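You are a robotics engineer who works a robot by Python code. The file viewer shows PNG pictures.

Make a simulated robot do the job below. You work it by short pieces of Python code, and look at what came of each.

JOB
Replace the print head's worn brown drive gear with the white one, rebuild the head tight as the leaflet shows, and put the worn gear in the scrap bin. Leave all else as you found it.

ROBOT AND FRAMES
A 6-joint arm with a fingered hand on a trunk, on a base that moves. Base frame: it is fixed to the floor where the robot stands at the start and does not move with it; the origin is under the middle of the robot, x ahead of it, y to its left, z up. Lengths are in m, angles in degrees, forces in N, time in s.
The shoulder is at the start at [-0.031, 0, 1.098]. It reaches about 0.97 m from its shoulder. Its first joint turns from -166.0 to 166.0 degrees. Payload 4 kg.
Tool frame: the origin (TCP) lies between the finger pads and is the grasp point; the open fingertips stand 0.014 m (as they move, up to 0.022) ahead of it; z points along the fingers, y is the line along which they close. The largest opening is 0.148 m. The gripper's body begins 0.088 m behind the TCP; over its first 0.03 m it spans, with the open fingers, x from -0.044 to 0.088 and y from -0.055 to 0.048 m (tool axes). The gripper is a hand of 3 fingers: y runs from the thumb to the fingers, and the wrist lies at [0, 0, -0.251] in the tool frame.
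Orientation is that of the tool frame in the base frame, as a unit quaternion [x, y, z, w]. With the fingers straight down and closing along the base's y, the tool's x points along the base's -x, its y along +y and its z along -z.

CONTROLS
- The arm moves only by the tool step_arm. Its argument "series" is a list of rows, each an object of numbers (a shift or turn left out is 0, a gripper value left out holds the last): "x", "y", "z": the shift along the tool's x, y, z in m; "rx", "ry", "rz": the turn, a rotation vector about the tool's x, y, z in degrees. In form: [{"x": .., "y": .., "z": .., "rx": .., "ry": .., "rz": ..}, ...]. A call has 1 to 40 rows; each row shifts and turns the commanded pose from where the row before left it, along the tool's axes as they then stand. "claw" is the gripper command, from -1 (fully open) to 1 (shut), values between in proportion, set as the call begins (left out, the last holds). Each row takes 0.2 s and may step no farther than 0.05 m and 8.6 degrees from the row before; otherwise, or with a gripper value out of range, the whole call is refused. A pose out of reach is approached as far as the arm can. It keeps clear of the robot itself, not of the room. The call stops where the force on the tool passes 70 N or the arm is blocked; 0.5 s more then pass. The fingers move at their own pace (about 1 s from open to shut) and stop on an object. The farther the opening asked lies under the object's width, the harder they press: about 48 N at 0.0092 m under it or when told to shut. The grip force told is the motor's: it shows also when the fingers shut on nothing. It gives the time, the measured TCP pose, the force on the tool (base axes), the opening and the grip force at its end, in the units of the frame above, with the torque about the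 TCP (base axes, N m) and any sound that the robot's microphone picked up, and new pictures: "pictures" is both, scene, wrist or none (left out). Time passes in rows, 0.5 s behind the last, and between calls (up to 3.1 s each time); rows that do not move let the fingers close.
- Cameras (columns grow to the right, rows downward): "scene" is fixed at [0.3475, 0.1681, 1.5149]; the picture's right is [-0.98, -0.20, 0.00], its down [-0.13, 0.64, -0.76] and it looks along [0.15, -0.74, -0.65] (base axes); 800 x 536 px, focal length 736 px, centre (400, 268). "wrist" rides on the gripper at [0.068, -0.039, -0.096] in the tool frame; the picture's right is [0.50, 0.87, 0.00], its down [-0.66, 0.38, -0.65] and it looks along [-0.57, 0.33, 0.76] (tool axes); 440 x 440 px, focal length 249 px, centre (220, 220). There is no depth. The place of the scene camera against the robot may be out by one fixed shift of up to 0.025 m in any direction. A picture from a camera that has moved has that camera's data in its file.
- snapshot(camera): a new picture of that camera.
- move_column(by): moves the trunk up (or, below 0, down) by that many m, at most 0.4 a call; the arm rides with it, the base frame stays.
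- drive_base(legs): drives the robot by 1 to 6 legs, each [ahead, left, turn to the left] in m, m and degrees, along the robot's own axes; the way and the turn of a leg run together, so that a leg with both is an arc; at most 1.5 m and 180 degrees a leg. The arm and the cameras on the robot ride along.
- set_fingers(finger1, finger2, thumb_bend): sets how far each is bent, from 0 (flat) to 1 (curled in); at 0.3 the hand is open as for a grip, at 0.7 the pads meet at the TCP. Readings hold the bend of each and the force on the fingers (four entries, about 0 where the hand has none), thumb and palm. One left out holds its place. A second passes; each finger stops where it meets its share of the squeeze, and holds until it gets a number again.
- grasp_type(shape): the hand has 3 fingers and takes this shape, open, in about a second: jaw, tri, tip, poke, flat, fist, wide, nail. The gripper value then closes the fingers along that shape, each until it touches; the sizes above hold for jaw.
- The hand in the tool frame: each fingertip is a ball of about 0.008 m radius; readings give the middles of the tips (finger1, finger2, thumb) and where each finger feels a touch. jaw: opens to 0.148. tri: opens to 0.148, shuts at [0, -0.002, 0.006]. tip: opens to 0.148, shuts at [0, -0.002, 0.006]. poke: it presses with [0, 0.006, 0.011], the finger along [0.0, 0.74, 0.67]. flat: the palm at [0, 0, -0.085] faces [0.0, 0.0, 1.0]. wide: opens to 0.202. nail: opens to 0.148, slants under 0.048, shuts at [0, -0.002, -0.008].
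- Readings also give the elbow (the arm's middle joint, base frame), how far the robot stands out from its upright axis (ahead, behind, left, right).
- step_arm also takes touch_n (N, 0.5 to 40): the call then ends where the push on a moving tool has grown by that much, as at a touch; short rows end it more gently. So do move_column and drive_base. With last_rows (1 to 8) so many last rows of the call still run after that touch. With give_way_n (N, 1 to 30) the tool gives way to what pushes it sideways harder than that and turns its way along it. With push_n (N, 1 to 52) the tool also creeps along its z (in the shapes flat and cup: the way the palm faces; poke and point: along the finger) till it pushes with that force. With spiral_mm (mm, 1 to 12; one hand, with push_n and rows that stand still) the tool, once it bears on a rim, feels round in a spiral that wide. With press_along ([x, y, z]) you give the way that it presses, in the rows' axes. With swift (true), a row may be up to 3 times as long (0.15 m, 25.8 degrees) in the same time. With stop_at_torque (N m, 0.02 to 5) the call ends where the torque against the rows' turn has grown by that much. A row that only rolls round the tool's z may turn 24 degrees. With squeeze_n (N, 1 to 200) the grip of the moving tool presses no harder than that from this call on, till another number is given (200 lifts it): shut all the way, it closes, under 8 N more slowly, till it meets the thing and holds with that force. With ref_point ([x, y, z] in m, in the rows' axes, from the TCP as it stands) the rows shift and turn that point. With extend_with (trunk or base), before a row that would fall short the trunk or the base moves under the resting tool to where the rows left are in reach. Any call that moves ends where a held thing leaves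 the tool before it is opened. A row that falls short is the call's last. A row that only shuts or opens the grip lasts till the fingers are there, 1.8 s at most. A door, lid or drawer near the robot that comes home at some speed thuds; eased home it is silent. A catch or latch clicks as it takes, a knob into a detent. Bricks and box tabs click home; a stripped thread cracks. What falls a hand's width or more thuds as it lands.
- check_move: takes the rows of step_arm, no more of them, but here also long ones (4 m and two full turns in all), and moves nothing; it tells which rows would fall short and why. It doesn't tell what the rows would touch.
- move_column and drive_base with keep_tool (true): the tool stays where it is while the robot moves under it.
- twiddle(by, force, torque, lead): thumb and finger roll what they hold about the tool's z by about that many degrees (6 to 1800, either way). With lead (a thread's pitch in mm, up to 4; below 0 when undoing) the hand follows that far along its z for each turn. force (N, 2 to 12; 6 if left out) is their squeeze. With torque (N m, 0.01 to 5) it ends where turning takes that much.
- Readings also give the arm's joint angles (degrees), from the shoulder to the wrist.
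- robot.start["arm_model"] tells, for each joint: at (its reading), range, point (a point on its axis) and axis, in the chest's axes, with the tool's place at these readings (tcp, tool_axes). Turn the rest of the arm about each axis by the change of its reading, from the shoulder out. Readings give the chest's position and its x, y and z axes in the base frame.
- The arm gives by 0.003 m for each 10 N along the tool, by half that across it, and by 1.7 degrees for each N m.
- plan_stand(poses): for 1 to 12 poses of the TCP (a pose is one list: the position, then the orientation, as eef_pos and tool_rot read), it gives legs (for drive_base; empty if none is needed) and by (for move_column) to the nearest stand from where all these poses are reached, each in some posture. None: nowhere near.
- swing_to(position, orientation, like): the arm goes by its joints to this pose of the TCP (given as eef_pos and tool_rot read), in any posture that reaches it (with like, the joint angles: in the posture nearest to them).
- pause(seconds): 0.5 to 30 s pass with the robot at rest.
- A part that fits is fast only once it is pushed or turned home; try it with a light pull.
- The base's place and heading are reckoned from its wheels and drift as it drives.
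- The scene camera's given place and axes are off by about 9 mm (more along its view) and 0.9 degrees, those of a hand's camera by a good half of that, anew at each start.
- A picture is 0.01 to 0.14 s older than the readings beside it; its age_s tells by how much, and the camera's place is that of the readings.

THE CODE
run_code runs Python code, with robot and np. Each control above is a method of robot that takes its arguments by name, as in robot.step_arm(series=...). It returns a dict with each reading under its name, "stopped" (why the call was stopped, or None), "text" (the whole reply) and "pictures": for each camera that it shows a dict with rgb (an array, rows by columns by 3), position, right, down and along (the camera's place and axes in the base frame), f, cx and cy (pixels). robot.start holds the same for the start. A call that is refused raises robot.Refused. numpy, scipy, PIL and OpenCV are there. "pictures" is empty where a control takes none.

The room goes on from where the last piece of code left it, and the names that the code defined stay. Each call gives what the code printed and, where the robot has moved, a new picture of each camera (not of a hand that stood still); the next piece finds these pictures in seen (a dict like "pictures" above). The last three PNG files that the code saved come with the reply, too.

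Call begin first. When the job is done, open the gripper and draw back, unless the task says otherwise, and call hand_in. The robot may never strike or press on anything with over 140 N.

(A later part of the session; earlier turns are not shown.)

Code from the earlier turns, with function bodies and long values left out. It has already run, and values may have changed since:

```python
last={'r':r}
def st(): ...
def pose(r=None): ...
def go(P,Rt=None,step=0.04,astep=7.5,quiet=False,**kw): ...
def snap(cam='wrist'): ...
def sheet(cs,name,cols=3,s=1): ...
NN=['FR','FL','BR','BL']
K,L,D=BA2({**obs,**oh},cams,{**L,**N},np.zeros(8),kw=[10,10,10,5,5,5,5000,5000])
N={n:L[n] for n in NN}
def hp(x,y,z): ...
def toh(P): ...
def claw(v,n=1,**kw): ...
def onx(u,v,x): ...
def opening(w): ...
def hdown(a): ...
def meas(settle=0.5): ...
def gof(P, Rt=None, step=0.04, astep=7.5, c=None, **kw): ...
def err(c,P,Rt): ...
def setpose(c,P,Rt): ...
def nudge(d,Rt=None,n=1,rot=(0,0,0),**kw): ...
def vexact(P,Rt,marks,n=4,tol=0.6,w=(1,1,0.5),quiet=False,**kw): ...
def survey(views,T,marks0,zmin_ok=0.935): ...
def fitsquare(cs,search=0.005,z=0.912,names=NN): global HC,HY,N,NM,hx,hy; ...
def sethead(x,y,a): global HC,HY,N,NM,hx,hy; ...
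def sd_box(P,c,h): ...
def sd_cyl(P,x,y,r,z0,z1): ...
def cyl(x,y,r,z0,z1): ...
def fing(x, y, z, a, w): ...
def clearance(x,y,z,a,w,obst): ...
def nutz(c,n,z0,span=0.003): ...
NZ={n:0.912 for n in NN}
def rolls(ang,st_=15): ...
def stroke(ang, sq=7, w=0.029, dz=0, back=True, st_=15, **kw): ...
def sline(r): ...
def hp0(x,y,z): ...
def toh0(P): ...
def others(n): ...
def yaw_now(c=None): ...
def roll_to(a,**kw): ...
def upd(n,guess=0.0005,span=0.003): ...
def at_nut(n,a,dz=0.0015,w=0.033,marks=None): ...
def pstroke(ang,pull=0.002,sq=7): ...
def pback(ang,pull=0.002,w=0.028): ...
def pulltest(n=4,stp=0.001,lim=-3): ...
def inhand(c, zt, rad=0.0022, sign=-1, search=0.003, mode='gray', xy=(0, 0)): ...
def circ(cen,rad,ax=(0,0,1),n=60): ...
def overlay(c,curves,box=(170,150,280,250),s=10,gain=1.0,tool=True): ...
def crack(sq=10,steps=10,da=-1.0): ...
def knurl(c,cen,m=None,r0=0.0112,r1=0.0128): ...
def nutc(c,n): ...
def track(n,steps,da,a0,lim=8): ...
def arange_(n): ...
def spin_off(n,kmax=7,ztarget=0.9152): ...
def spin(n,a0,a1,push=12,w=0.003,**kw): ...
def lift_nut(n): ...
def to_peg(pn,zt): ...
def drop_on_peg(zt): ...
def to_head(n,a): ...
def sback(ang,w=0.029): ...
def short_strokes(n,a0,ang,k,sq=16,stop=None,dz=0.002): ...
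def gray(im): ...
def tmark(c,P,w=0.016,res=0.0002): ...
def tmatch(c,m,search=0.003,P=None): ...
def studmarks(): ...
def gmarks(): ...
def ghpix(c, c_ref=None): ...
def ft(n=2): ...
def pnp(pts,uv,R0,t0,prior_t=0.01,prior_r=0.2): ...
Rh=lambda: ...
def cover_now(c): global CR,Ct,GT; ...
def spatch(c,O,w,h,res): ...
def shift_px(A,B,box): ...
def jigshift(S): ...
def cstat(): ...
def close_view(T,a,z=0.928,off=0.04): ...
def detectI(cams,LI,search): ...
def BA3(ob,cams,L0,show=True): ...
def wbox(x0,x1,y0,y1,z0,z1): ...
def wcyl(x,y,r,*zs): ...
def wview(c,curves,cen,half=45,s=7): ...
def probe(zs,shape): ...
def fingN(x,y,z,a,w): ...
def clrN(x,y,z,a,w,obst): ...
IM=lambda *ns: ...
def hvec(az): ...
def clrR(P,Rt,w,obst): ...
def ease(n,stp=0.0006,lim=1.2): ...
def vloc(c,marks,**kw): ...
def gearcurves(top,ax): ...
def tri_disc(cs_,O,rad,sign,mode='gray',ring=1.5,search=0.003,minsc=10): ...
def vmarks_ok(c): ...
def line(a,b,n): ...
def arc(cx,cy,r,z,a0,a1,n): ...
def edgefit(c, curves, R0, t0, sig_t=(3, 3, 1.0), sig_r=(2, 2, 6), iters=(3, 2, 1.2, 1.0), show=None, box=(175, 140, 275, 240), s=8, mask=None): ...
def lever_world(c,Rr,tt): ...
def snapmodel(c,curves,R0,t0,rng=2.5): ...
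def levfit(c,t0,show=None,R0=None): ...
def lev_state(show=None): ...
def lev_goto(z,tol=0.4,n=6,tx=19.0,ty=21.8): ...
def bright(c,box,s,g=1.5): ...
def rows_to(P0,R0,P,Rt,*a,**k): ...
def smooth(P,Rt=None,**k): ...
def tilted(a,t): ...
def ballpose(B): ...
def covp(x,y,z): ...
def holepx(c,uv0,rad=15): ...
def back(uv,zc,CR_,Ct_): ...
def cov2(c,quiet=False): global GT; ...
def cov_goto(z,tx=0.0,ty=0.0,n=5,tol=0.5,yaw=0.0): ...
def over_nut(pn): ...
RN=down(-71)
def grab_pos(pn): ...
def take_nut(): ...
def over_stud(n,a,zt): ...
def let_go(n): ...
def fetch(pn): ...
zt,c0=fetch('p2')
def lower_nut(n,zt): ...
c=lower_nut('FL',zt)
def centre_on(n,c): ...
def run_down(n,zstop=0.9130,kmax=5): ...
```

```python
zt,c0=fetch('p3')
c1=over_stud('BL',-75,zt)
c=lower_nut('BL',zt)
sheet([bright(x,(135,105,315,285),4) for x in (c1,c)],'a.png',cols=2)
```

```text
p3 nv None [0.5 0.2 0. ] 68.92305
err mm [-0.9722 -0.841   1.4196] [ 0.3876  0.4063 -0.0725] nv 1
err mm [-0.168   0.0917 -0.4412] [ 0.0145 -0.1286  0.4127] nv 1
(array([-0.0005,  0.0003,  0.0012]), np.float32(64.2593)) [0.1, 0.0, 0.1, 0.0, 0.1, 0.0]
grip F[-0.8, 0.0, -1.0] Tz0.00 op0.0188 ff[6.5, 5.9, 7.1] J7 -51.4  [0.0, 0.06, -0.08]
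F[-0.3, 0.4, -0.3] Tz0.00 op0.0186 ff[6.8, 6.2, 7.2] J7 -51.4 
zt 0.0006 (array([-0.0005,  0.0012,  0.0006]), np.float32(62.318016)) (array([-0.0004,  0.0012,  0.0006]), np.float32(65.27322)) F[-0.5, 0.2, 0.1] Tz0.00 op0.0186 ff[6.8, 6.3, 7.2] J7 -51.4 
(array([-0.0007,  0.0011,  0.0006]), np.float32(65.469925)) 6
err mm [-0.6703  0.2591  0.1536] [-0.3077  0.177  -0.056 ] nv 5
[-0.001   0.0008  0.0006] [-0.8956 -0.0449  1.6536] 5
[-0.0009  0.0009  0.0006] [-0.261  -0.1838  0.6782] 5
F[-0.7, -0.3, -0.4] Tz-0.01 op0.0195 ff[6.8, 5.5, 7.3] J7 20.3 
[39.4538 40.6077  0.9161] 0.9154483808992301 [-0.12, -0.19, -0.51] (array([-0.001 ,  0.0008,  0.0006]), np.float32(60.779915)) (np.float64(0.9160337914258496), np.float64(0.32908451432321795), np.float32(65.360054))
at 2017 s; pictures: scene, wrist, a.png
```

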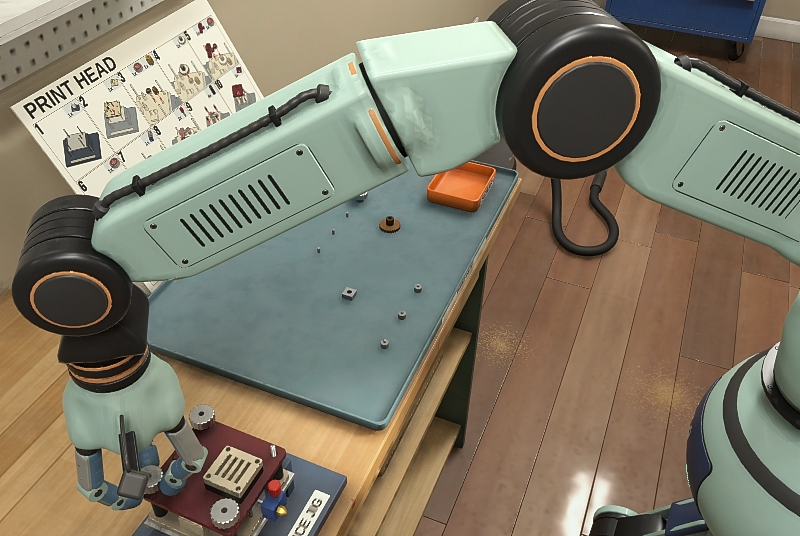

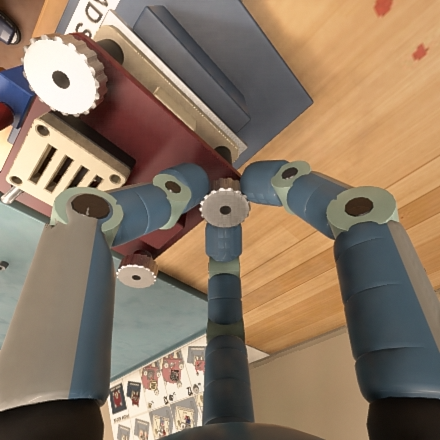

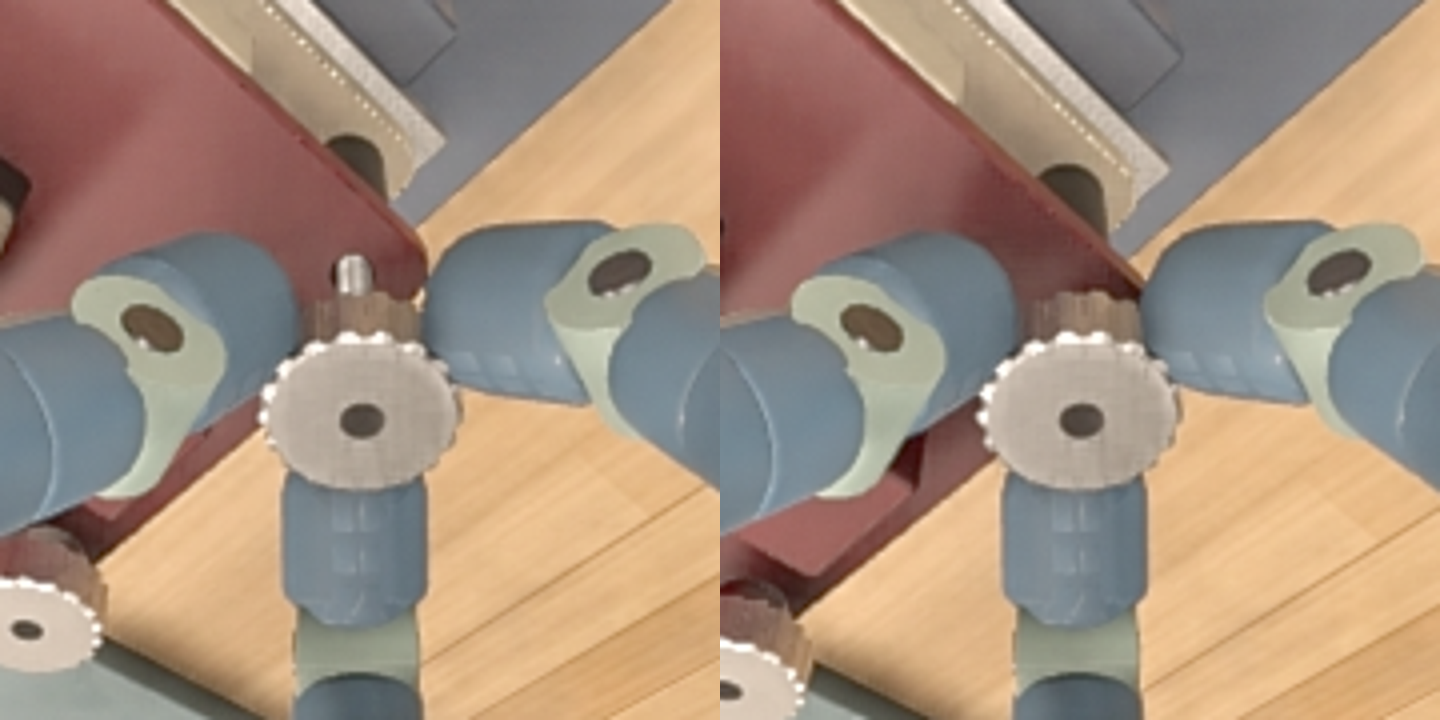

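```python
let_go('BL')
run_down('BL')
```

```text
[0.6375, -0.1722, 0.9136] [-0.18, -0.34, 0.01] [6.6, 6.3, 7.1]
[0.6375, -0.1722, 0.9136] [-0.13, -0.73, 0.16] [6.7, 6.3, 7.0]
[0.6375, -0.1723, 0.9132] [0.34, -0.42, 2.14] [7.1, 6.4, 7.2]
nut BL (np.float64(0.9149766873194058), np.float64(0.17082965870472658), np.float32(70.19639)) nv 3
F[-0.4, 0.7, 0.2] Tz-0.03 op0.0283 ff[0.0, 0.0, 0.0] J7 20.3 
BL range -214.4 105.6
spin BL [-0.1  0.  -0.4] [0.637, -0.1722, 0.9282] F[-0.2, -0.1, 12.3] Tz0.01 op0.0034 ff[2.2, 4.5, 4.8] J7 159.4  [[0.0069, 0.0061, 0.0143], [-0.0061, 0.0037, 0.0153], [-0.0001, -0.0114, 0.0147]]
nut BL (np.float64(0.9143319389165838), np.float64(0.19359086574269266), np.float32(141.88905)) nv 5
spin BL [ 0.2 -0.1  0.9] [0.6371, -0.1717, 0.9299] F[-0.7, -2.0, 10.1] Tz0.02 op0.0041 ff[3.9, 3.8, 2.4] J7 159.8  [[0.0074, 0.0041, 0.0136], [-0.0063, 0.0045, 0.0138], [0.0012, -0.0107, 0.0144]]
nut BL (np.float64(0.9136202262518869), np.float64(0.1411556923744038), np.float32(141.34383)) nv 5
spin BL [-0.6  0.2  0.1] [0.6372, -0.1733, 0.9277] F[-1.4, -2.5, 12.0] Tz0.02 op0.0035 ff[3.1, 5.8, 3.1] J7 160.3  [[0.0064, 0.005, 0.0156], [-0.0066, 0.0035, 0.0154], [-0.0021, -0.0108, 0.0152]]
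nut BL (np.float64(0.9129308692660368), np.float64(0.23658287956879118), np.float32(136.7462)) nv 5
at 2057 s; pictures: scene, wrist
```

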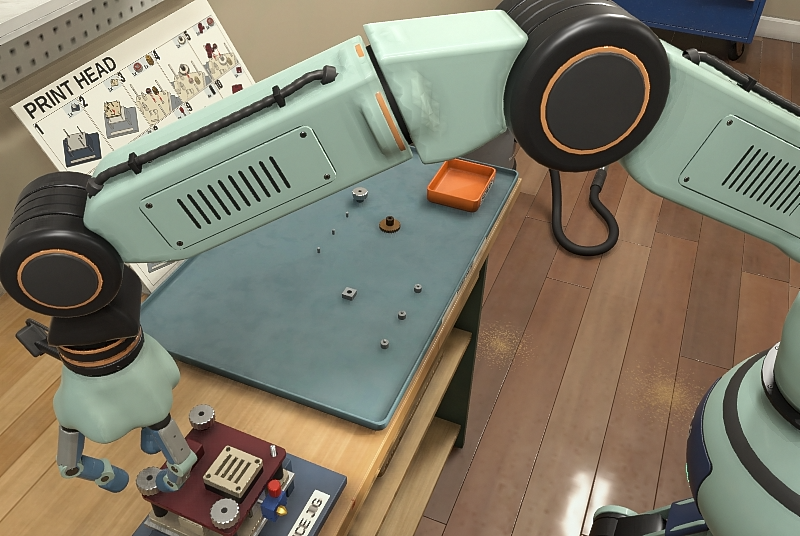

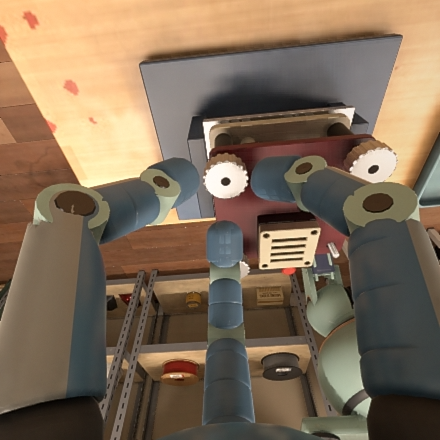

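```python
zt,c0=fetch('p4')
c1=over_stud('FR',-16,zt)
c=lower_nut('FR',zt)
sheet([bright(x,(135,105,315,285),4) for x in (c1,c)],'a.png',cols=2)
```

```text
p4 nv None [0.7 0.6 0. ] 74.10215
err mm [ 0.0389 -0.6192 -0.445 ] [-0.1312  0.0384  0.5838] nv 1
err mm [-0.5057 -0.1185 -0.1908] [-0.1296 -0.1076  0.0013] nv 1
(array([-0.0002,  0.0006,  0.0012]), np.float32(63.84567)) [0.0, 0.0, 0.0, 0.0, 0.0, 0.1]
grip F[-0.8, -0.5, 0.0] Tz0.02 op0.0207 ff[5.5, 5.8, 6.0] J7 -54.3  [-0.19, -0.15, 0.17]
F[0.4, 0.2, -0.5] Tz0.01 op0.0207 ff[5.8, 5.8, 5.8] J7 -54.3 
zt 0.0006 (array([-0.    ,  0.0011,  0.0006]), np.float32(68.95779)) (array([0.    , 0.0013, 0.0006]), np.float32(66.48907)) F[-0.8, 0.4, -0.8] Tz0.02 op0.0209 ff[5.7, 5.8, 5.9] J7 -54.4 
(array([-0.0004,  0.002 ,  0.0006]), np.float32(63.43578)) 3
err mm [ 0.2263 -0.2428  0.3275] [-0.0475 -0.1896 -0.058 ] nv 4
[-0.0003  0.0019  0.0006] [ 0.0999 -0.3048  1.8275] 4
F[-0.4, 1.1, 1.3] Tz0.01 op0.0215 ff[7.1, 6.4, 3.8] J7 -39.5 
[-40.0478 -41.7511   0.9152] 0.9145074943891074 [-0.63, 0.93, -0.03] (array([0.0001, 0.0026, 0.0006]), np.float32(46.275013)) (np.float64(0.9154313365387381), np.float64(0.4265299716540917), np.float32(49.60171))
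at 2091 s; pictures: scene, wrist, a.png
```

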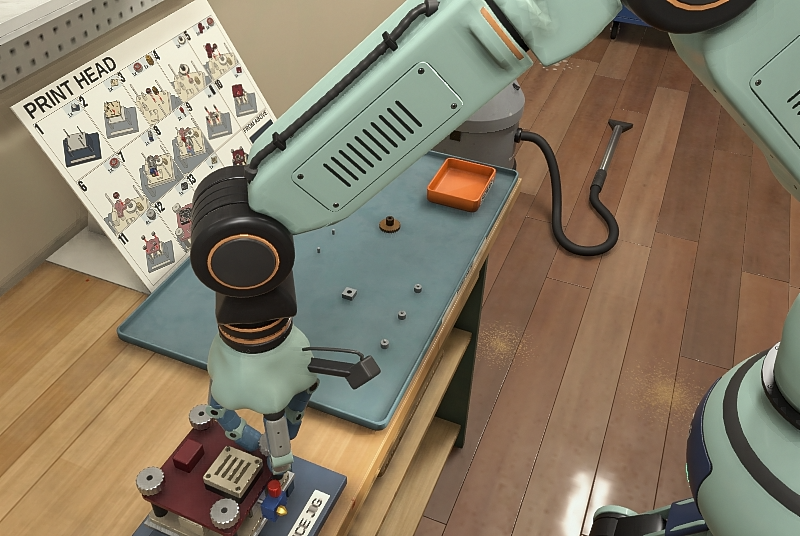

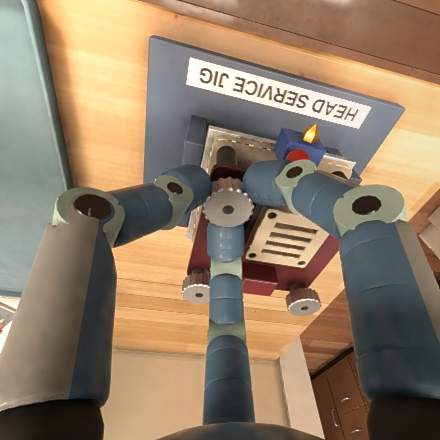

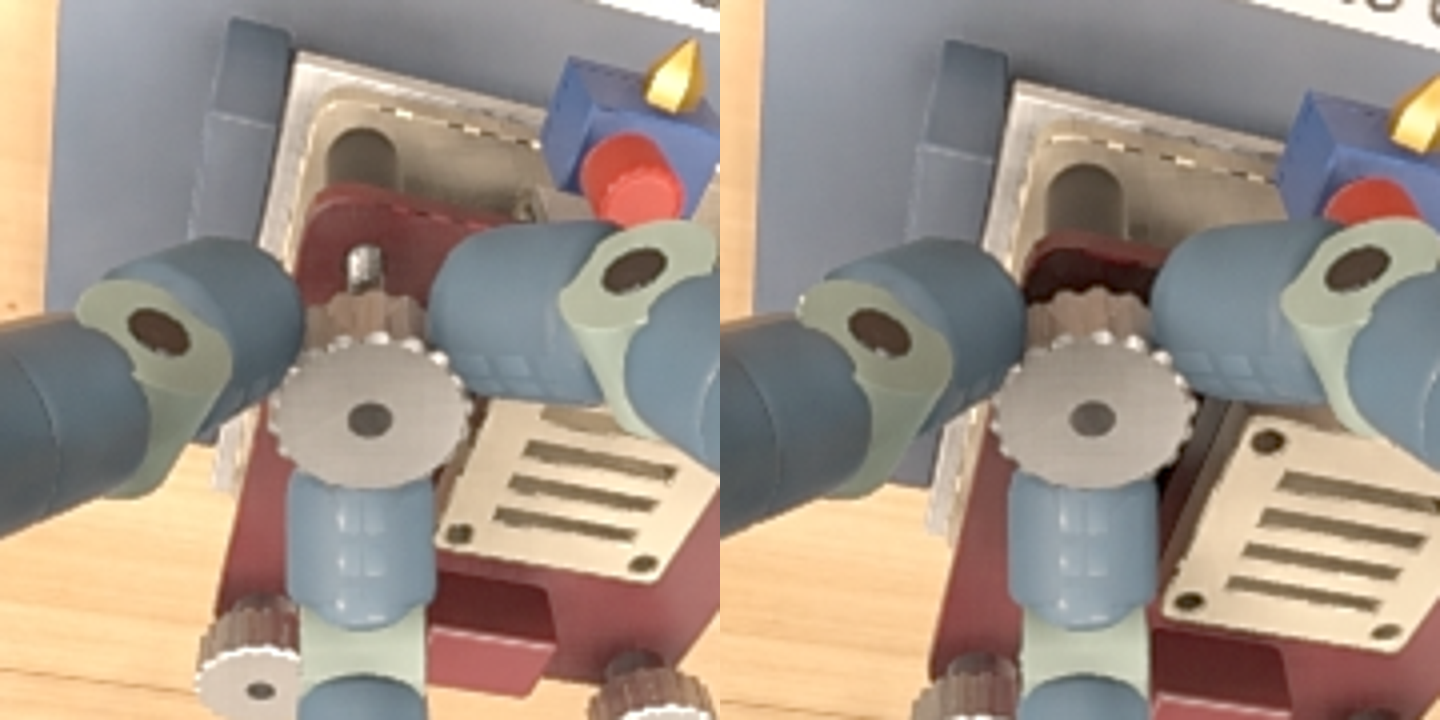

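```python
let_go('FR')
run_down('FR')
```

```text
[0.5433, -0.2354, 0.9146] [0.06, 0.26, 2.19] [7.0, 6.9, 4.6]
nut FR (np.float64(0.915296467248068), np.float64(0.3492503894633701), np.float32(46.751846)) nv 5
F[0.5, 0.3, 0.2] Tz0.02 op0.0304 ff[0.0, 0.1, 0.0] J7 -39.5 
FR range -217.0 103.0
spin FR [0.8 0.2 0.2] [0.5437, -0.2358, 0.9286] F[-0.8, -0.1, 10.4] Tz0.04 op0.0039 ff[2.8, 5.4, 2.8] J7 161.4  [[0.006, 0.0053, 0.0141], [-0.0052, 0.0052, 0.0154], [-0.0011, -0.0104, 0.0145]]
nut FR (np.float64(0.9142705850138435), np.float64(0.03228438982440759), np.float32(130.08266)) nv 2
spin FR [-0.2  0.3  1. ] [0.5434, -0.2337, 0.9294] F[-0.7, -2.0, 11.4] Tz0.01 op0.0039 ff[2.5, 2.8, 6.0] J7 161.5  [[0.0071, 0.006, 0.0151], [-0.0077, 0.0035, 0.0157], [0.0004, -0.0108, 0.0156]]
nut FR (np.float64(0.9137476196031531), np.float64(0.20323517941297561), np.float32(123.63392)) nv 2
spin FR [-0.1  0.1 -0.1] [0.5431, -0.2342, 0.9288] F[0.5, 0.8, 13.6] Tz0.02 op0.0028 ff[2.3, 1.5, 9.8] J7 161.6  [[0.0069, 0.0049, 0.0139], [-0.0066, 0.0056, 0.0135], [-0.0014, -0.0102, 0.0146]]
nut FR (np.float64(0.9133768884134497), np.float64(0.17585154479262527), np.float32(128.1751)) nv 1
spin FR [-0.2  0.1  0.3] [0.5438, -0.2346, 0.9269] F[-0.8, -2.3, 14.4] Tz0.04 op0.0028 ff[1.5, 5.9, 7.0] J7 161.0  [[0.0068, 0.0043, 0.0147], [-0.0081, 0.0041, 0.0153], [0.0015, -0.0113, 0.0149]]
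nut FR (np.float64(0.9106357815056104), np.float64(0.4092250473317145), np.float32(127.29503)) nv 1
at 2141 s; pictures: scene, wrist
```

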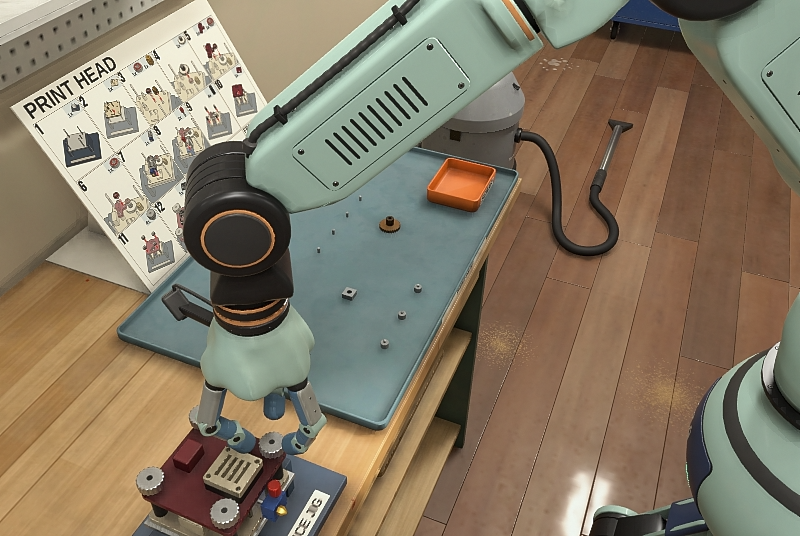

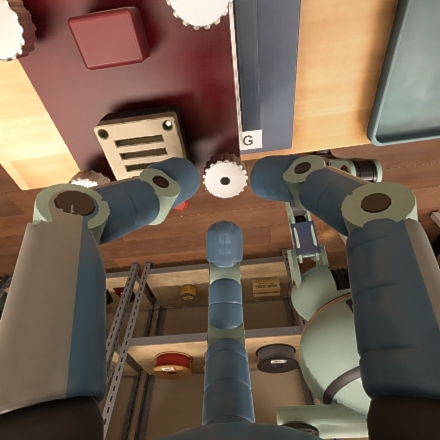

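```python
NZ['FR']=0.9124
def allnuts(show=True):
    nudge([0,0,0.965-pose()[0][2]],n=2,claw=opening(0.0735))
    vs=[]
    order=(-150,-90,-30,30) if yaw_now()<-60 else (30,-30,-90,-150)
    for a in order:
        roll_to(a); vs.append(vloc(close_view(hp(-5,0,0.9),a,z=0.968,off=-0.005),gmarks()))
    out={}
    for n in NN:
        O,e=tri_disc(vs,np.r_[N[n][:2],NZ[n]],0.0022,-1,minsc=30,search=0.002); out[n]=toh(O); print(n,np.round(toh(O),4),e)
    print([c.get('nv') for c in vs])
    if show: sheet(vs,'a.png',cols=2,s=1.6)
    return out,vs
out,vs=allnuts(); print(jigshift(snap('scene')))
```

```text
FR [-39.9412 -40.0683   0.9119] [0.1, 0.1, 0.1, 0.2]
FL [-39.7736  40.213    0.9127] [0.2, 0.2, 0.2, 0.1]
BR [ 39.6101 -39.4855   0.9138] [0.2, 0.3, 0.2]
BL [39.8222 40.0379  0.9134] [0.1, 0.2, 0.2]
[4, 4, 4, 4]
[([-2.5, 0.6], 0.96), ([-3.1, 0.9], 0.97)]
at 2151 s; pictures: scene, wrist, a.png
```

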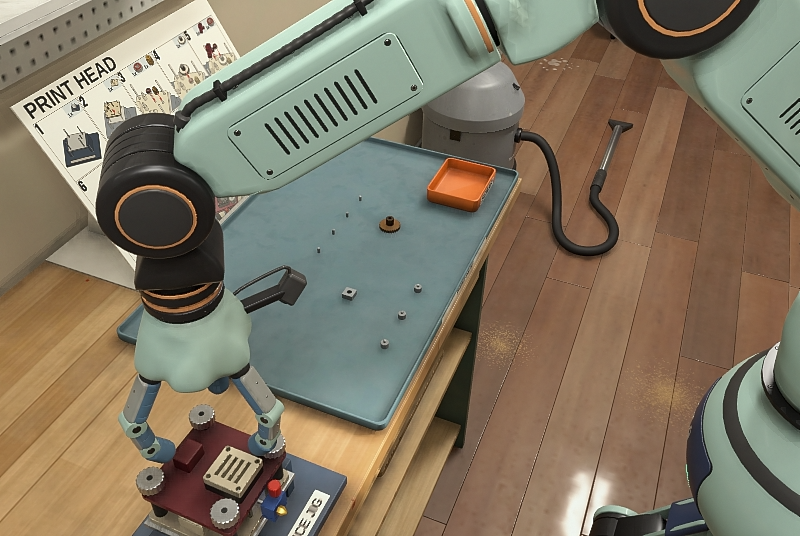

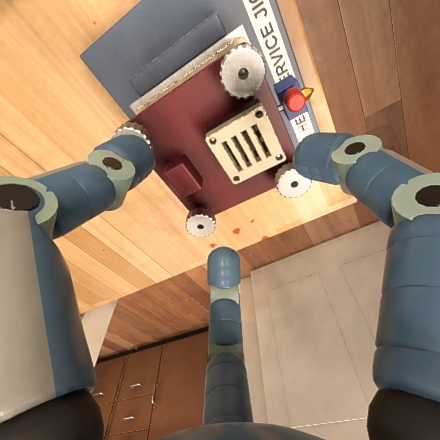

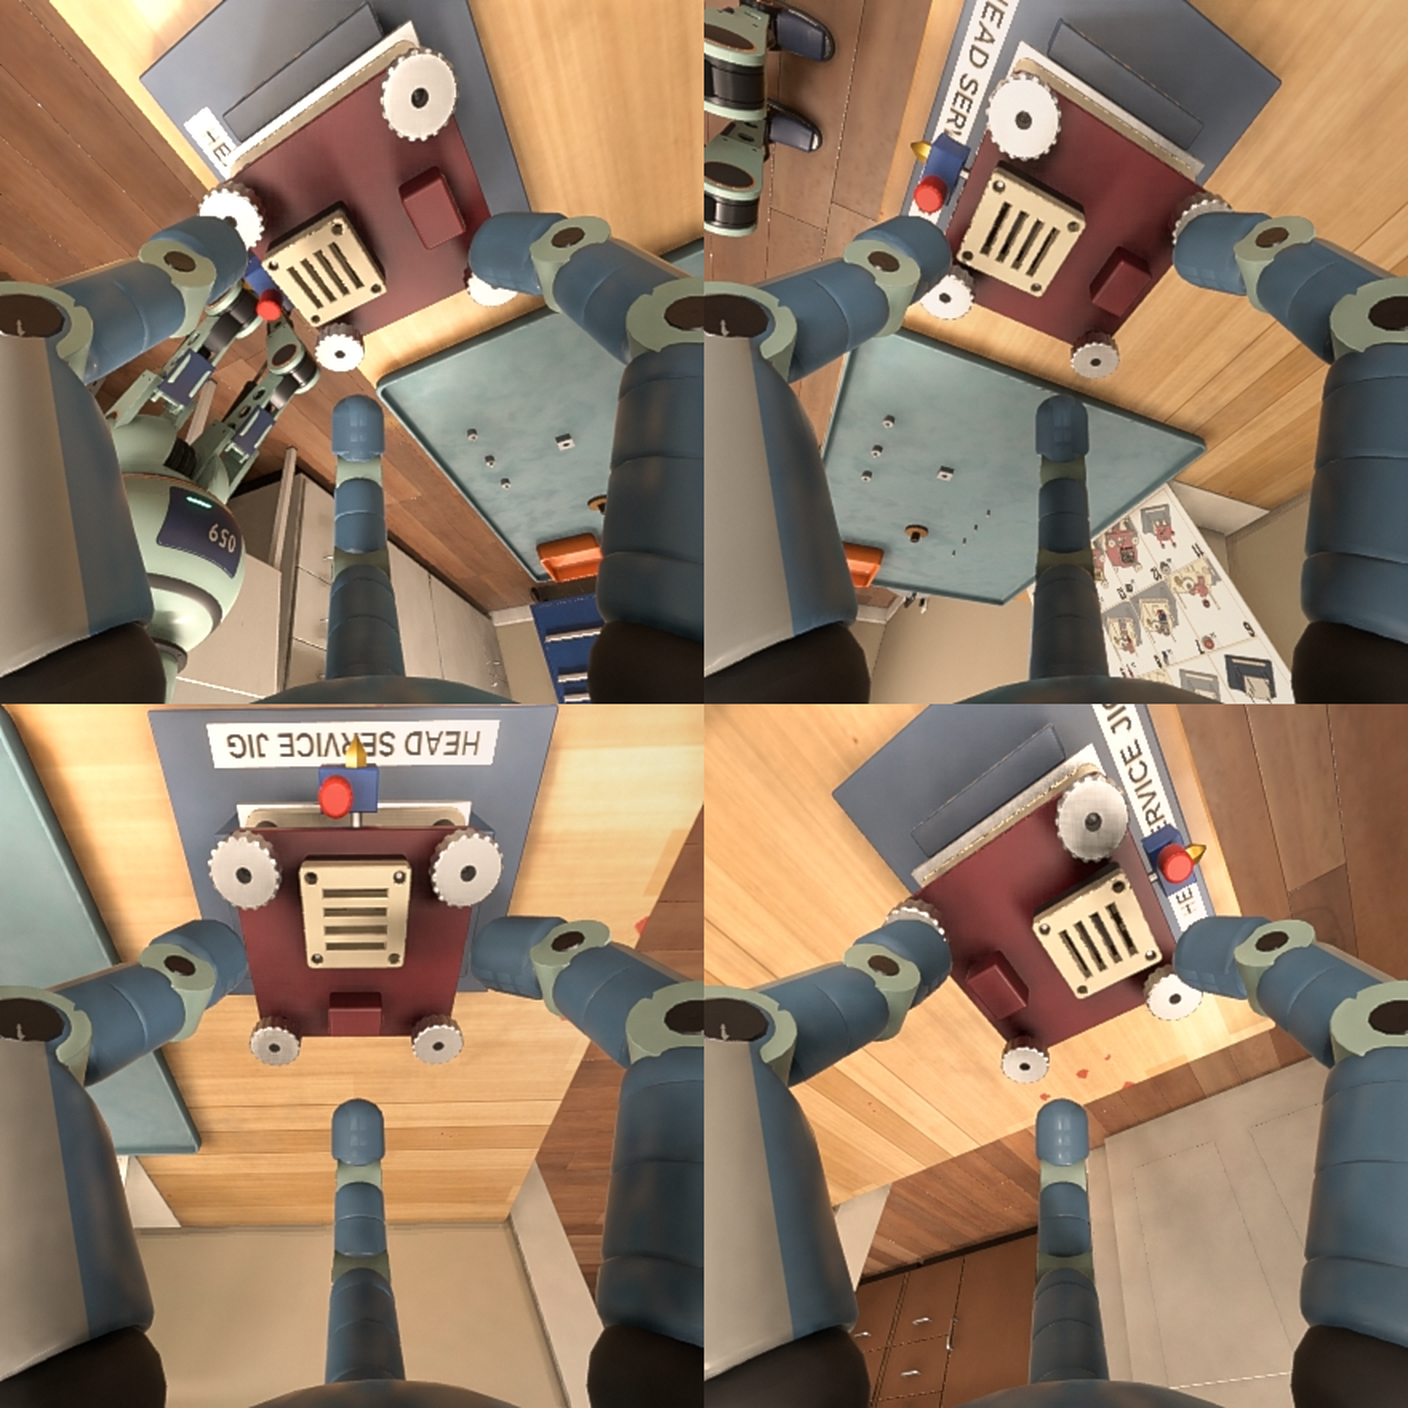

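```python
for n in NN: NZ[n]=float(out[n][2])
NZ['BR']=0.9131; NZ['BL']=0.9131; NZ['FR']=0.9122
def goto_nut(n,a):
    if pose()[0][2]<0.95: nudge([0,0,0.955-pose()[0][2]],n=2)
    roll_to(a,claw=opening(0.02)); go(np.r_[N[n][:2],0.955],hdown(a),quiet=True)
def spin2(n,push=12,w=0.003):
    a0,a1=arange_(n); a0+=2
    roll_to(a1,claw=opening(w),squeeze_n=7)
    P=np.r_[N[n][:2],NZ[n]+0.019]
    c=vexact(P,hdown(a1),others(n),n=2,tol=0.9,quiet=True); e=err(c,P,hdown(a1))[0]
    r=nudge([0,0,-0.007],n=4,touch_n=3); tz=[]
    rows=rolls(a1-a0,22); parts=[[{},{}]+rows[:5],rows[5:10],rows[10:]]
    for p_ in parts:
        r=robot.step_arm(series=p_,push_n=push); last['r']=r; tz.append(r['wrist_torque'][2])
        if r['stopped'] or np.linalg.norm(r['ft_force'][:2])>7: print('!',sline(r)); break
    t2=[robot.step_arm(series=[{}],push_n=push)['wrist_torque'][2] for i in range(2)]
    print('spin',n,np.round(e,1),'Tz',tz,t2,sline(r),r.get('sound'))
    nudge([0,0,0.006],n=1); nudge([0,0,0.008],n=1,claw=opening(0.03))
    upd(n,guess=-0.0004,span=0.002); return np.mean([tz[-1]]+t2)
goto_nut('BR',90)
for k in range(3):
    t=spin2('BR')
    if abs(t)>0.055: break
```

```text
spin BR [0.1 0.2 0.2] Tz [0.03, 0.0, -0.02] [0.0, 0.01] F[-2.7, -0.3, 13.0] Tz-0.02 op0.0028 ff[1.2, 6.5, 5.9] J7 158.1  None
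nut BR (np.float64(0.9122978789465239), np.float64(0.10071428961298452), np.float32(133.68327)) nv 5
spin BR [-0.1  0.1 -0.2] Tz [0.02, 0.05, 0.06] [0.05, 0.06] F[-1.2, -1.6, 12.8] Tz0.06 op0.0019 ff[3.7, 5.5, 4.2] J7 158.2  None
nut BR (np.float64(0.9121388935705523), np.float64(0.16115495337263736), np.float32(135.82896)) nv 5
at 2180 s; pictures: scene, wrist
```

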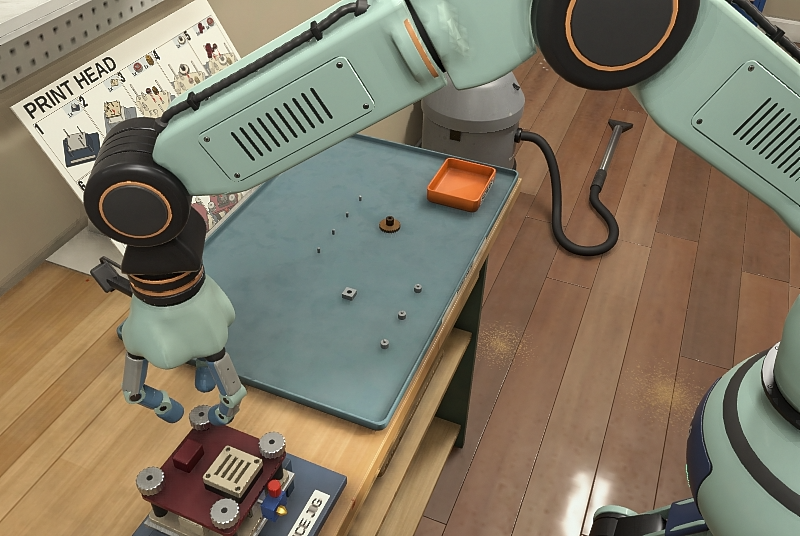

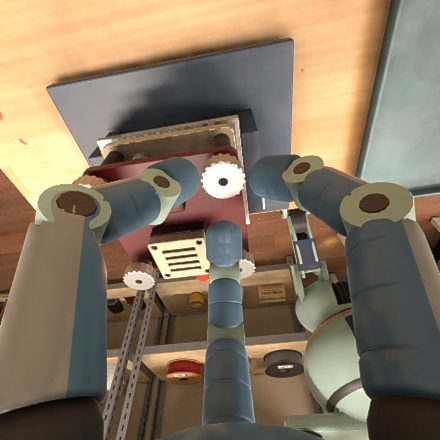

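```python
for n in ('FL','BL'):
    goto_nut(n,90)
    for k in range(3):
        t=spin2(n)
        if abs(t)>0.045: break
```

```text
spin FL [ 0.8  0.7 -0.6] Tz [0.01, 0.0, 0.02] [0.03, 0.05] F[-3.0, -1.9, 12.5] Tz0.02 op0.0035 ff[2.8, 8.2, 2.0] J7 158.9  None
nut FL (np.float64(0.9133871231202824), np.float64(0.07159589874231291), np.float32(122.03014)) nv 2
spin FL [-0.2 -0.1  0.6] Tz [0.05, 0.07, 0.07] [0.02, 0.01] F[1.4, 0.6, 13.0] Tz0.07 op0.0027 ff[4.5, 8.9, 2.9] J7 158.9  None
nut FL (np.float64(0.91280774117132), np.float64(0.13491965377481815), np.float32(121.81413)) nv 2
spin FL [-0.5  0.1 -0.7] Tz [0.04, 0.08, 0.04] [0.05, 0.03] F[0.4, -1.9, 12.4] Tz0.04 op0.0028 ff[4.2, 7.5, 0.4] J7 159.2  None
nut FL (np.float64(0.9125491916885232), np.float64(0.11922045768827579), np.float32(122.55266)) nv 2
spin BL [ 1.  -0.1 -0.1] Tz [0.02, 0.01, 0.02] [0.01, 0.04] F[-2.7, 1.2, 11.5] Tz0.02 op0.0073 ff[0.0, 0.1, 0.0] J7 157.3  None
nut BL (np.float64(0.9132674684067669), np.float64(0.22685598715272173), np.float32(148.7878)) nv 6
spin BL [ 0.2  0.3 -0.5] Tz [0.02, 0.03, 0.02] [0.02, 0.05] F[0.3, 0.3, 10.1] Tz0.02 op0.0045 ff[4.4, 6.9, 0.4] J7 157.7  None
nut BL (np.float64(0.9128485965396728), np.float64(0.14245992912674096), np.float32(139.29128)) nv 6
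spin BL [ 0.  -0.8 -0.4] Tz [0.09, 0.03, 0.01] [0.01, -0.01] F[2.4, 0.3, 11.1] Tz0.01 op0.0012 ff[4.9, 1.1, 7.0] J7 157.6  None
nut BL (np.float64(0.9126475158637308), np.float64(0.2523538881413365), np.float32(140.2431)) nv 6
at 2272 s; pictures: scene, wrist
```

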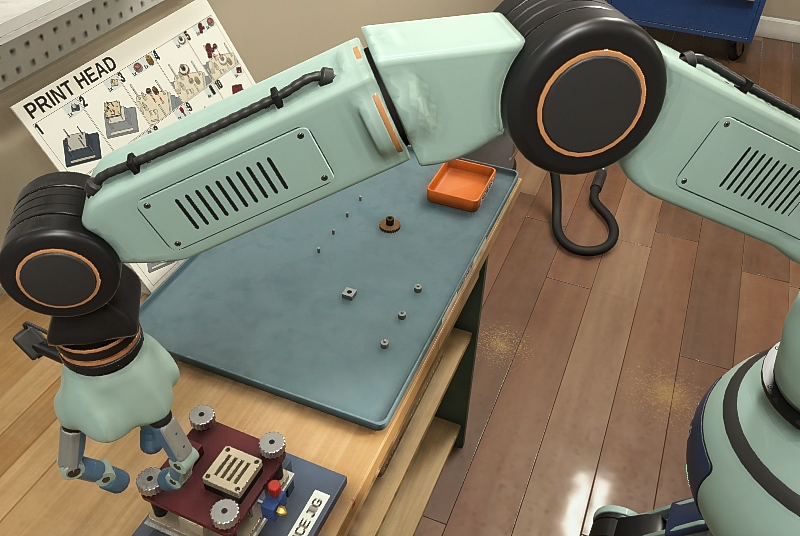

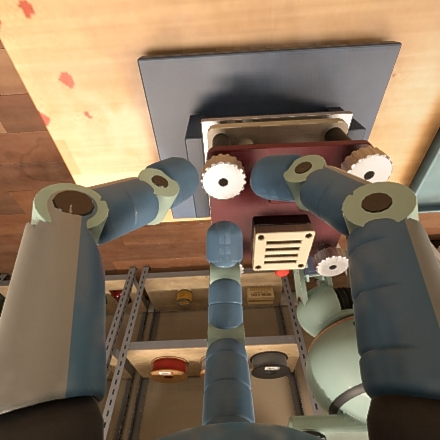

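```python
goto_nut('FR',90)
for k in range(3):
    t=spin2('FR')
    if abs(t)>0.045: break
print(NZ)
```

```text
spin FR [ 0.1 -0.4  0.3] Tz [0.03, 0.07, 0.05] [0.05, 0.06] F[2.5, -0.5, 12.2] Tz0.05 op0.0043 ff[8.7, 6.3, 0.1] J7 159.6  None
nut FR (np.float64(0.9119044374464365), np.float64(0.9480732906262299), np.float32(131.11812)) nv 1
{'FR': 0.9122, 'FL': np.float64(0.9125491916885232), 'BR': np.float64(0.9121388935705523), 'BL': np.float64(0.9126475158637308)}
at 2289 s; pictures: scene, wrist
```

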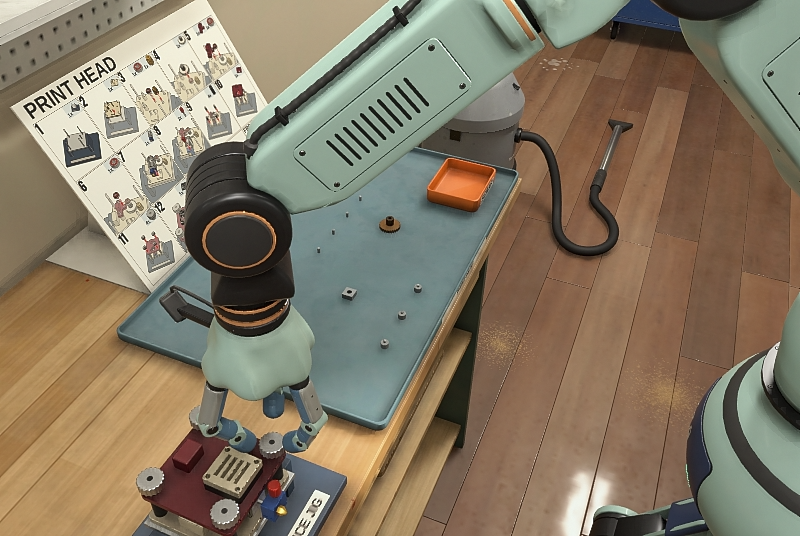

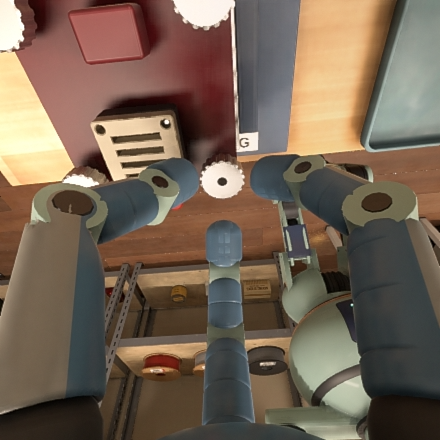

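```python
for n in NN: NZ[n]=0.9121
c=at_nut('BR',42,dz=0.002,w=0.030)
r=claw(1,3,squeeze_n=15); print(sline(r),r['mean force'])
tot=track('BR',7,7.5,42)
sback(52.5); print(yaw_now(),sline(st()))
```

```text
err mm [0.3072 0.2287 0.413 ] [-0.1902  0.1044  0.156 ] nv 3
F[0.3, 1.4, 0.0] Tz0.01 op0.0217 ff[12.2, 12.2, 12.2] J7 -102.6  [0.04, 0.48, 0.26]
wrist 0.2 nut 0.0 (ph 7.4 amp 10) Tz [0.02] [12.1, 12.5, 13.3] [1.53, 1.03, 0.21]
wrist -7.5 nut -2.9 (ph 4.5 amp 11) Tz [0.1, 0.08] [13.1, 11.7, 14.4] [2.48, 0.57, -0.06]
wrist -15.0 nut -11.7 (ph 15.7 amp 10) Tz [0.08, 0.11] [12.6, 12.3, 14.5] [3.15, 0.88, 0.09]
wrist -22.4 nut -20.3 (ph 7.1 amp 12) Tz [0.08, 0.09] [11.9, 13.1, 14.2] [3.12, 0.21, -0.04]
wrist -29.9 nut -26.8 (ph 0.6 amp 13) Tz [0.09, 0.1] [12.3, 12.8, 14.7] [2.77, 0.75, 0.04]
wrist -37.3 nut -32.0 (ph 15.4 amp 13) Tz [0.09, 0.11] [12.5, 12.7, 14.8] [3.55, 0.04, -0.14]
wrist -44.9 nut -39.1 (ph 8.3 amp 12) Tz [0.11, 0.11] [12.0, 11.9, 13.9] [1.85, 0.59, -2.15]
wrist -52.3 nut -47.8 (ph 19.6 amp 14) Tz [0.13, 0.11] [11.6, 11.0, 13.9] [0.23, -0.1, -2.52]
41.94197322586575 F[0.5, -0.5, -0.5] Tz-0.05 op0.0293 ff[0.0, 0.0, 0.1] J7 -102.8
at 2312 s; pictures: scene, wrist
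```

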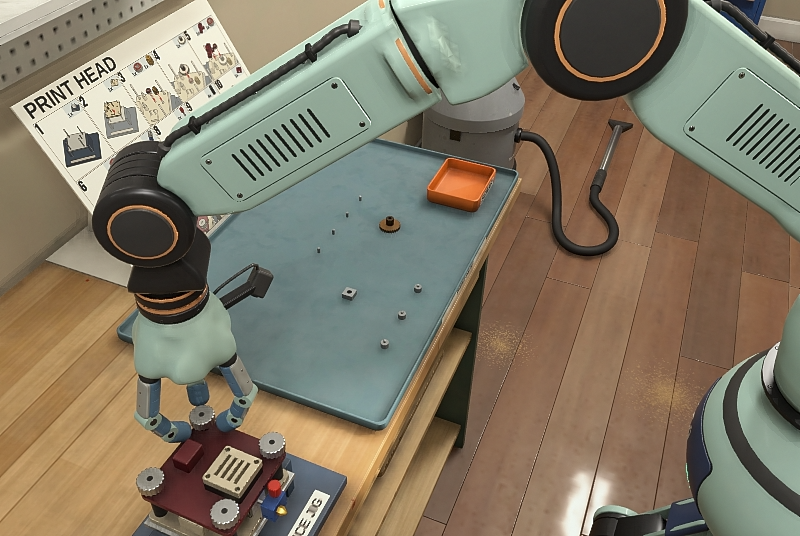

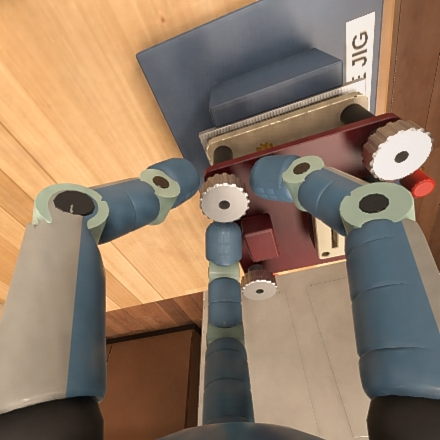

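```python
TURN={n:0.0 for n in NN}; TURN['BR']=47.8; HIST={n:[] for n in NN}
def tstroke(n,a0,steps,da=7.5,sq=16,tmax=0.21,dz=0.002,lim=8,w=0.029):
    c=vloc(meas(),others(n)); P=np.r_[N[n][:2],NZ[n]+dz]; e,a=err(c,P,hdown(a0))
    for i in range(2):
        if np.linalg.norm(e*[1,1,0.6])>0.8 or abs(a[2])>1:
            gof(P,hdown(a0),c=c,touch_n=4); c=vloc(meas(),others(n)); e,a=err(c,P,hdown(a0))
    ph0=knurl(c,nutc(c,n),18)[0]
    r=claw(1,3,squeeze_n=sq); tot=0; T=[]; done=0; fmax=0; why=''
    c=meas(); ph=knurl(c,nutc(c,n),18)[0]; tot+=(ph-ph0+10)%20-10; ph0=ph
    for i in range(steps):
        r=robot.step_arm(series=[dict(rz=da)]); last['r']=r; done+=da; snd=[k for k in r if 'sound' in k or 'heard' in k]
        c=meas(); T.append((r['wrist_torque'][2]+st()['wrist_torque'][2])/2); ph=knurl(c,nutc(c,n),18)[0]
        tot+=((ph-ph0+da/2+10)%20-10)-da/2; ph0=ph; f=np.linalg.norm(st()['mean force']); fmax=max(fmax,f)
        if snd: why='sound %s'%[r[k] for k in snd]; break
        if f>lim or r['stopped']: why='side force'; break
        if len(T)>=2 and np.mean(T[-2:])>=tmax: why='torque'; break
    ff=[st()['finger forces'][i] for i in (0,1,4)]
    sback(done,w=w); TURN[n]+=-tot; HIST[n].append((round(TURN[n]),round(float(np.mean(T[-2:])),3)))
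    print(n,'e',np.round(e,1),'wrist',done,'nut %.1f total %.0f'%(-tot,TURN[n]),'T',np.round(T,2),'Fmax %.1f'%fmax,ff,why)
    return np.mean(T[-2:]),-tot,why
for k in range(2):
    t,d,why=tstroke('BR',42,7)
    if why: break
```

```text
BR e [-0.2 -0.2 -0.5] wrist 52.5 nut 29.0 total 77 T [0.11 0.12 0.12 0.12 0.14 0.13 0.08] Fmax 6.6 [14.5, 12.0, 17.0] 
BR e [-0.1 -0.2  0.3] wrist 52.5 nut 27.5 total 104 T [0.08 0.04 0.17 0.16 0.16 0.16 0.09] Fmax 5.3 [12.1, 11.1, 12.6]
at 2341 s; pictures: scene, wrist
```

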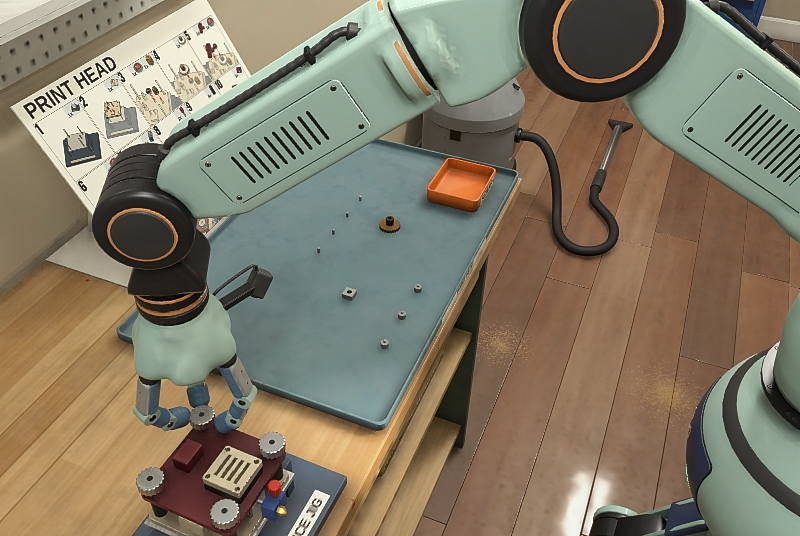

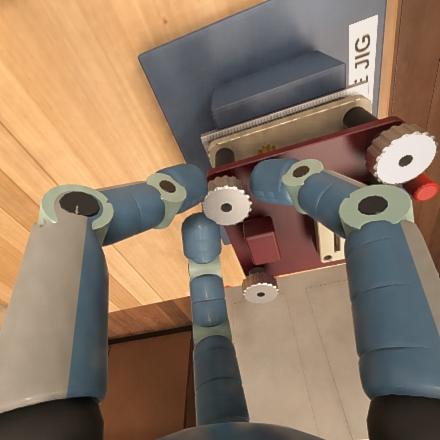

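```python
print(st()['text'])
r=robot.pause(seconds=1); last['r']=r; print(r['fingertips'],r['bend'],r['finger forces'],r['opening'],r['mean force'])
c=meas(); print(toh(vloc(c,others('BR'))['P']),jigshift(snap('scene')))
sheet([bright(c,(40,105,400,345),3)],'a.png',cols=1)
```

```text
time: 2340.6
eef_pos: [0.6219, -0.2515, 0.9142]
tool_rot: [-0.266, 0.964, -0.002, 0.0]
ft_force: [3.2, -0.5, 0.0]
wrist_torque: [-0.01, -0.01, 0.02]
opening: 0.0282
grasp_force: 0.1
shape: tip
bend: [0.62, 0.69, 0.63]
finger forces: [0.0, 2.6, 0.0, 0.1, 1.2, 0.0]
fingertips: [[0.0178, 0.0113, 0.0063], [-0.0173, -0.0038, 0.0006], [0.0006, -0.0181, 0.0044]]
touch: [-, [-0.012, -0.0028, 0.0007], [0.0008, -0.0115, 0.0044]]
joint angles: [-26.0, 42.1, 0.0, 72.0, -4.7, 58.2, -102.9]
elbow: [0.3209, -0.3427, 1.3179]
joints allow a turn about the tool's z of: [270.0, -70.0]
trunk travel left (down, up): [-0.255, 0.062]
robot x, y, heading: [0.052, -0.4226, -10.5]
stands out: [0.591, 0.29, 0.362, 0.26]
chest position: [-0.01, -0.4084, 1.1078]
chest axes: [[0.9726, -0.1765, -0.151], [0.1786, 0.9839, 0.0], [0.1486, -0.027, 0.9885]]
[[0.0178, 0.0113, 0.0063], [-0.0146, -0.0076, -0.002], [0.0006, -0.0181, 0.0044]] [0.62, 0.72, 0.63] [0.1, 4.5, 0.0, 0.0, 1.6, 0.1] 0.0278 [4.56, -0.07, -0.03]
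[ 41.7859 -40.3495   0.9142] [([-2.5, 0.6], 0.96), ([-3.1, 0.9], 0.96)]
at 2342 s; pictures: scene, wrist, a.png
```

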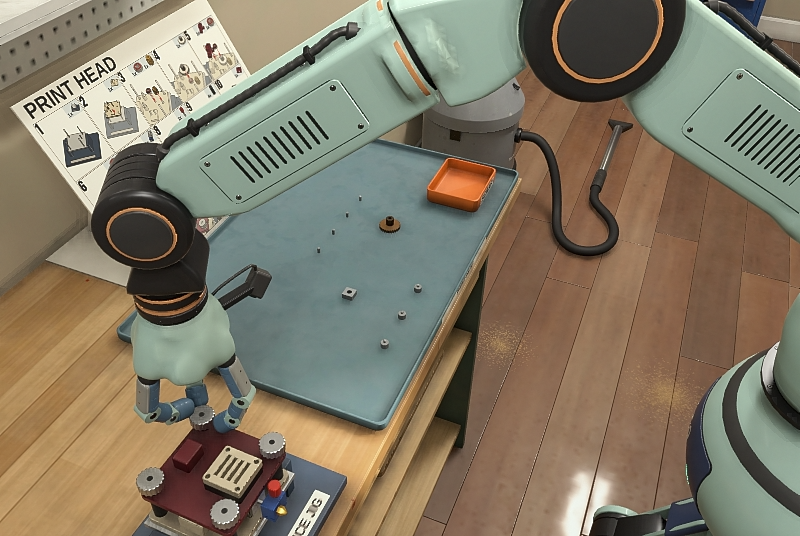

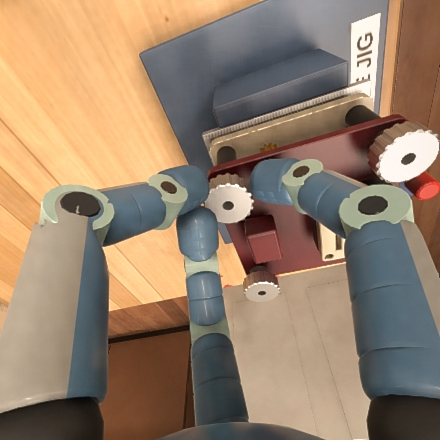

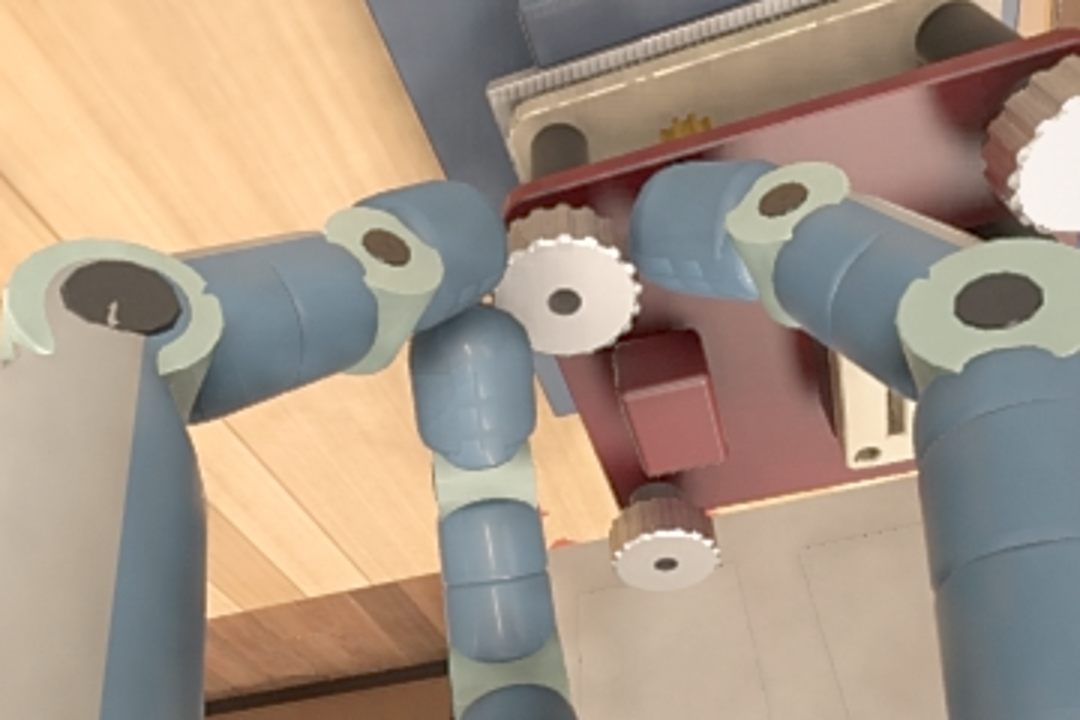

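```python
r=claw(opening(0.038),2); print(r['fingertips'],r['finger forces'],r['opening'],r['mean force'])
r=nudge([0,0,0.022],n=5,touch_n=5); print(r['fingertips'],r['finger forces'],r['opening'],r['stopped'])
r=claw(opening(0.03),3); print(r['fingertips'],r['finger forces'],r['opening'])
```

```text
[[0.0242, 0.0138, 0.0054], [-0.0239, 0.014, 0.0053], [-0.0001, -0.0269, 0.0065]] [0.1, 0.1, 0.0, 0.1, 0.0, 0.0] 0.0392 [0.92, -0.55, 0.71]
[[0.0239, 0.0133, 0.0058], [-0.0239, 0.014, 0.0053], [-0.0001, -0.0269, 0.0065]] [0.0, 0.1, 0.0, 0.1, 0.1, 0.0] 0.0387 None
[[0.0187, 0.0114, 0.0051], [-0.0197, 0.0106, 0.0059], [0.0002, -0.0232, 0.0062]] [0.1, 0.1, 0.1, 0.1, 0.0, 0.0] 0.0312
at 2347 s; pictures: scene, wrist
```

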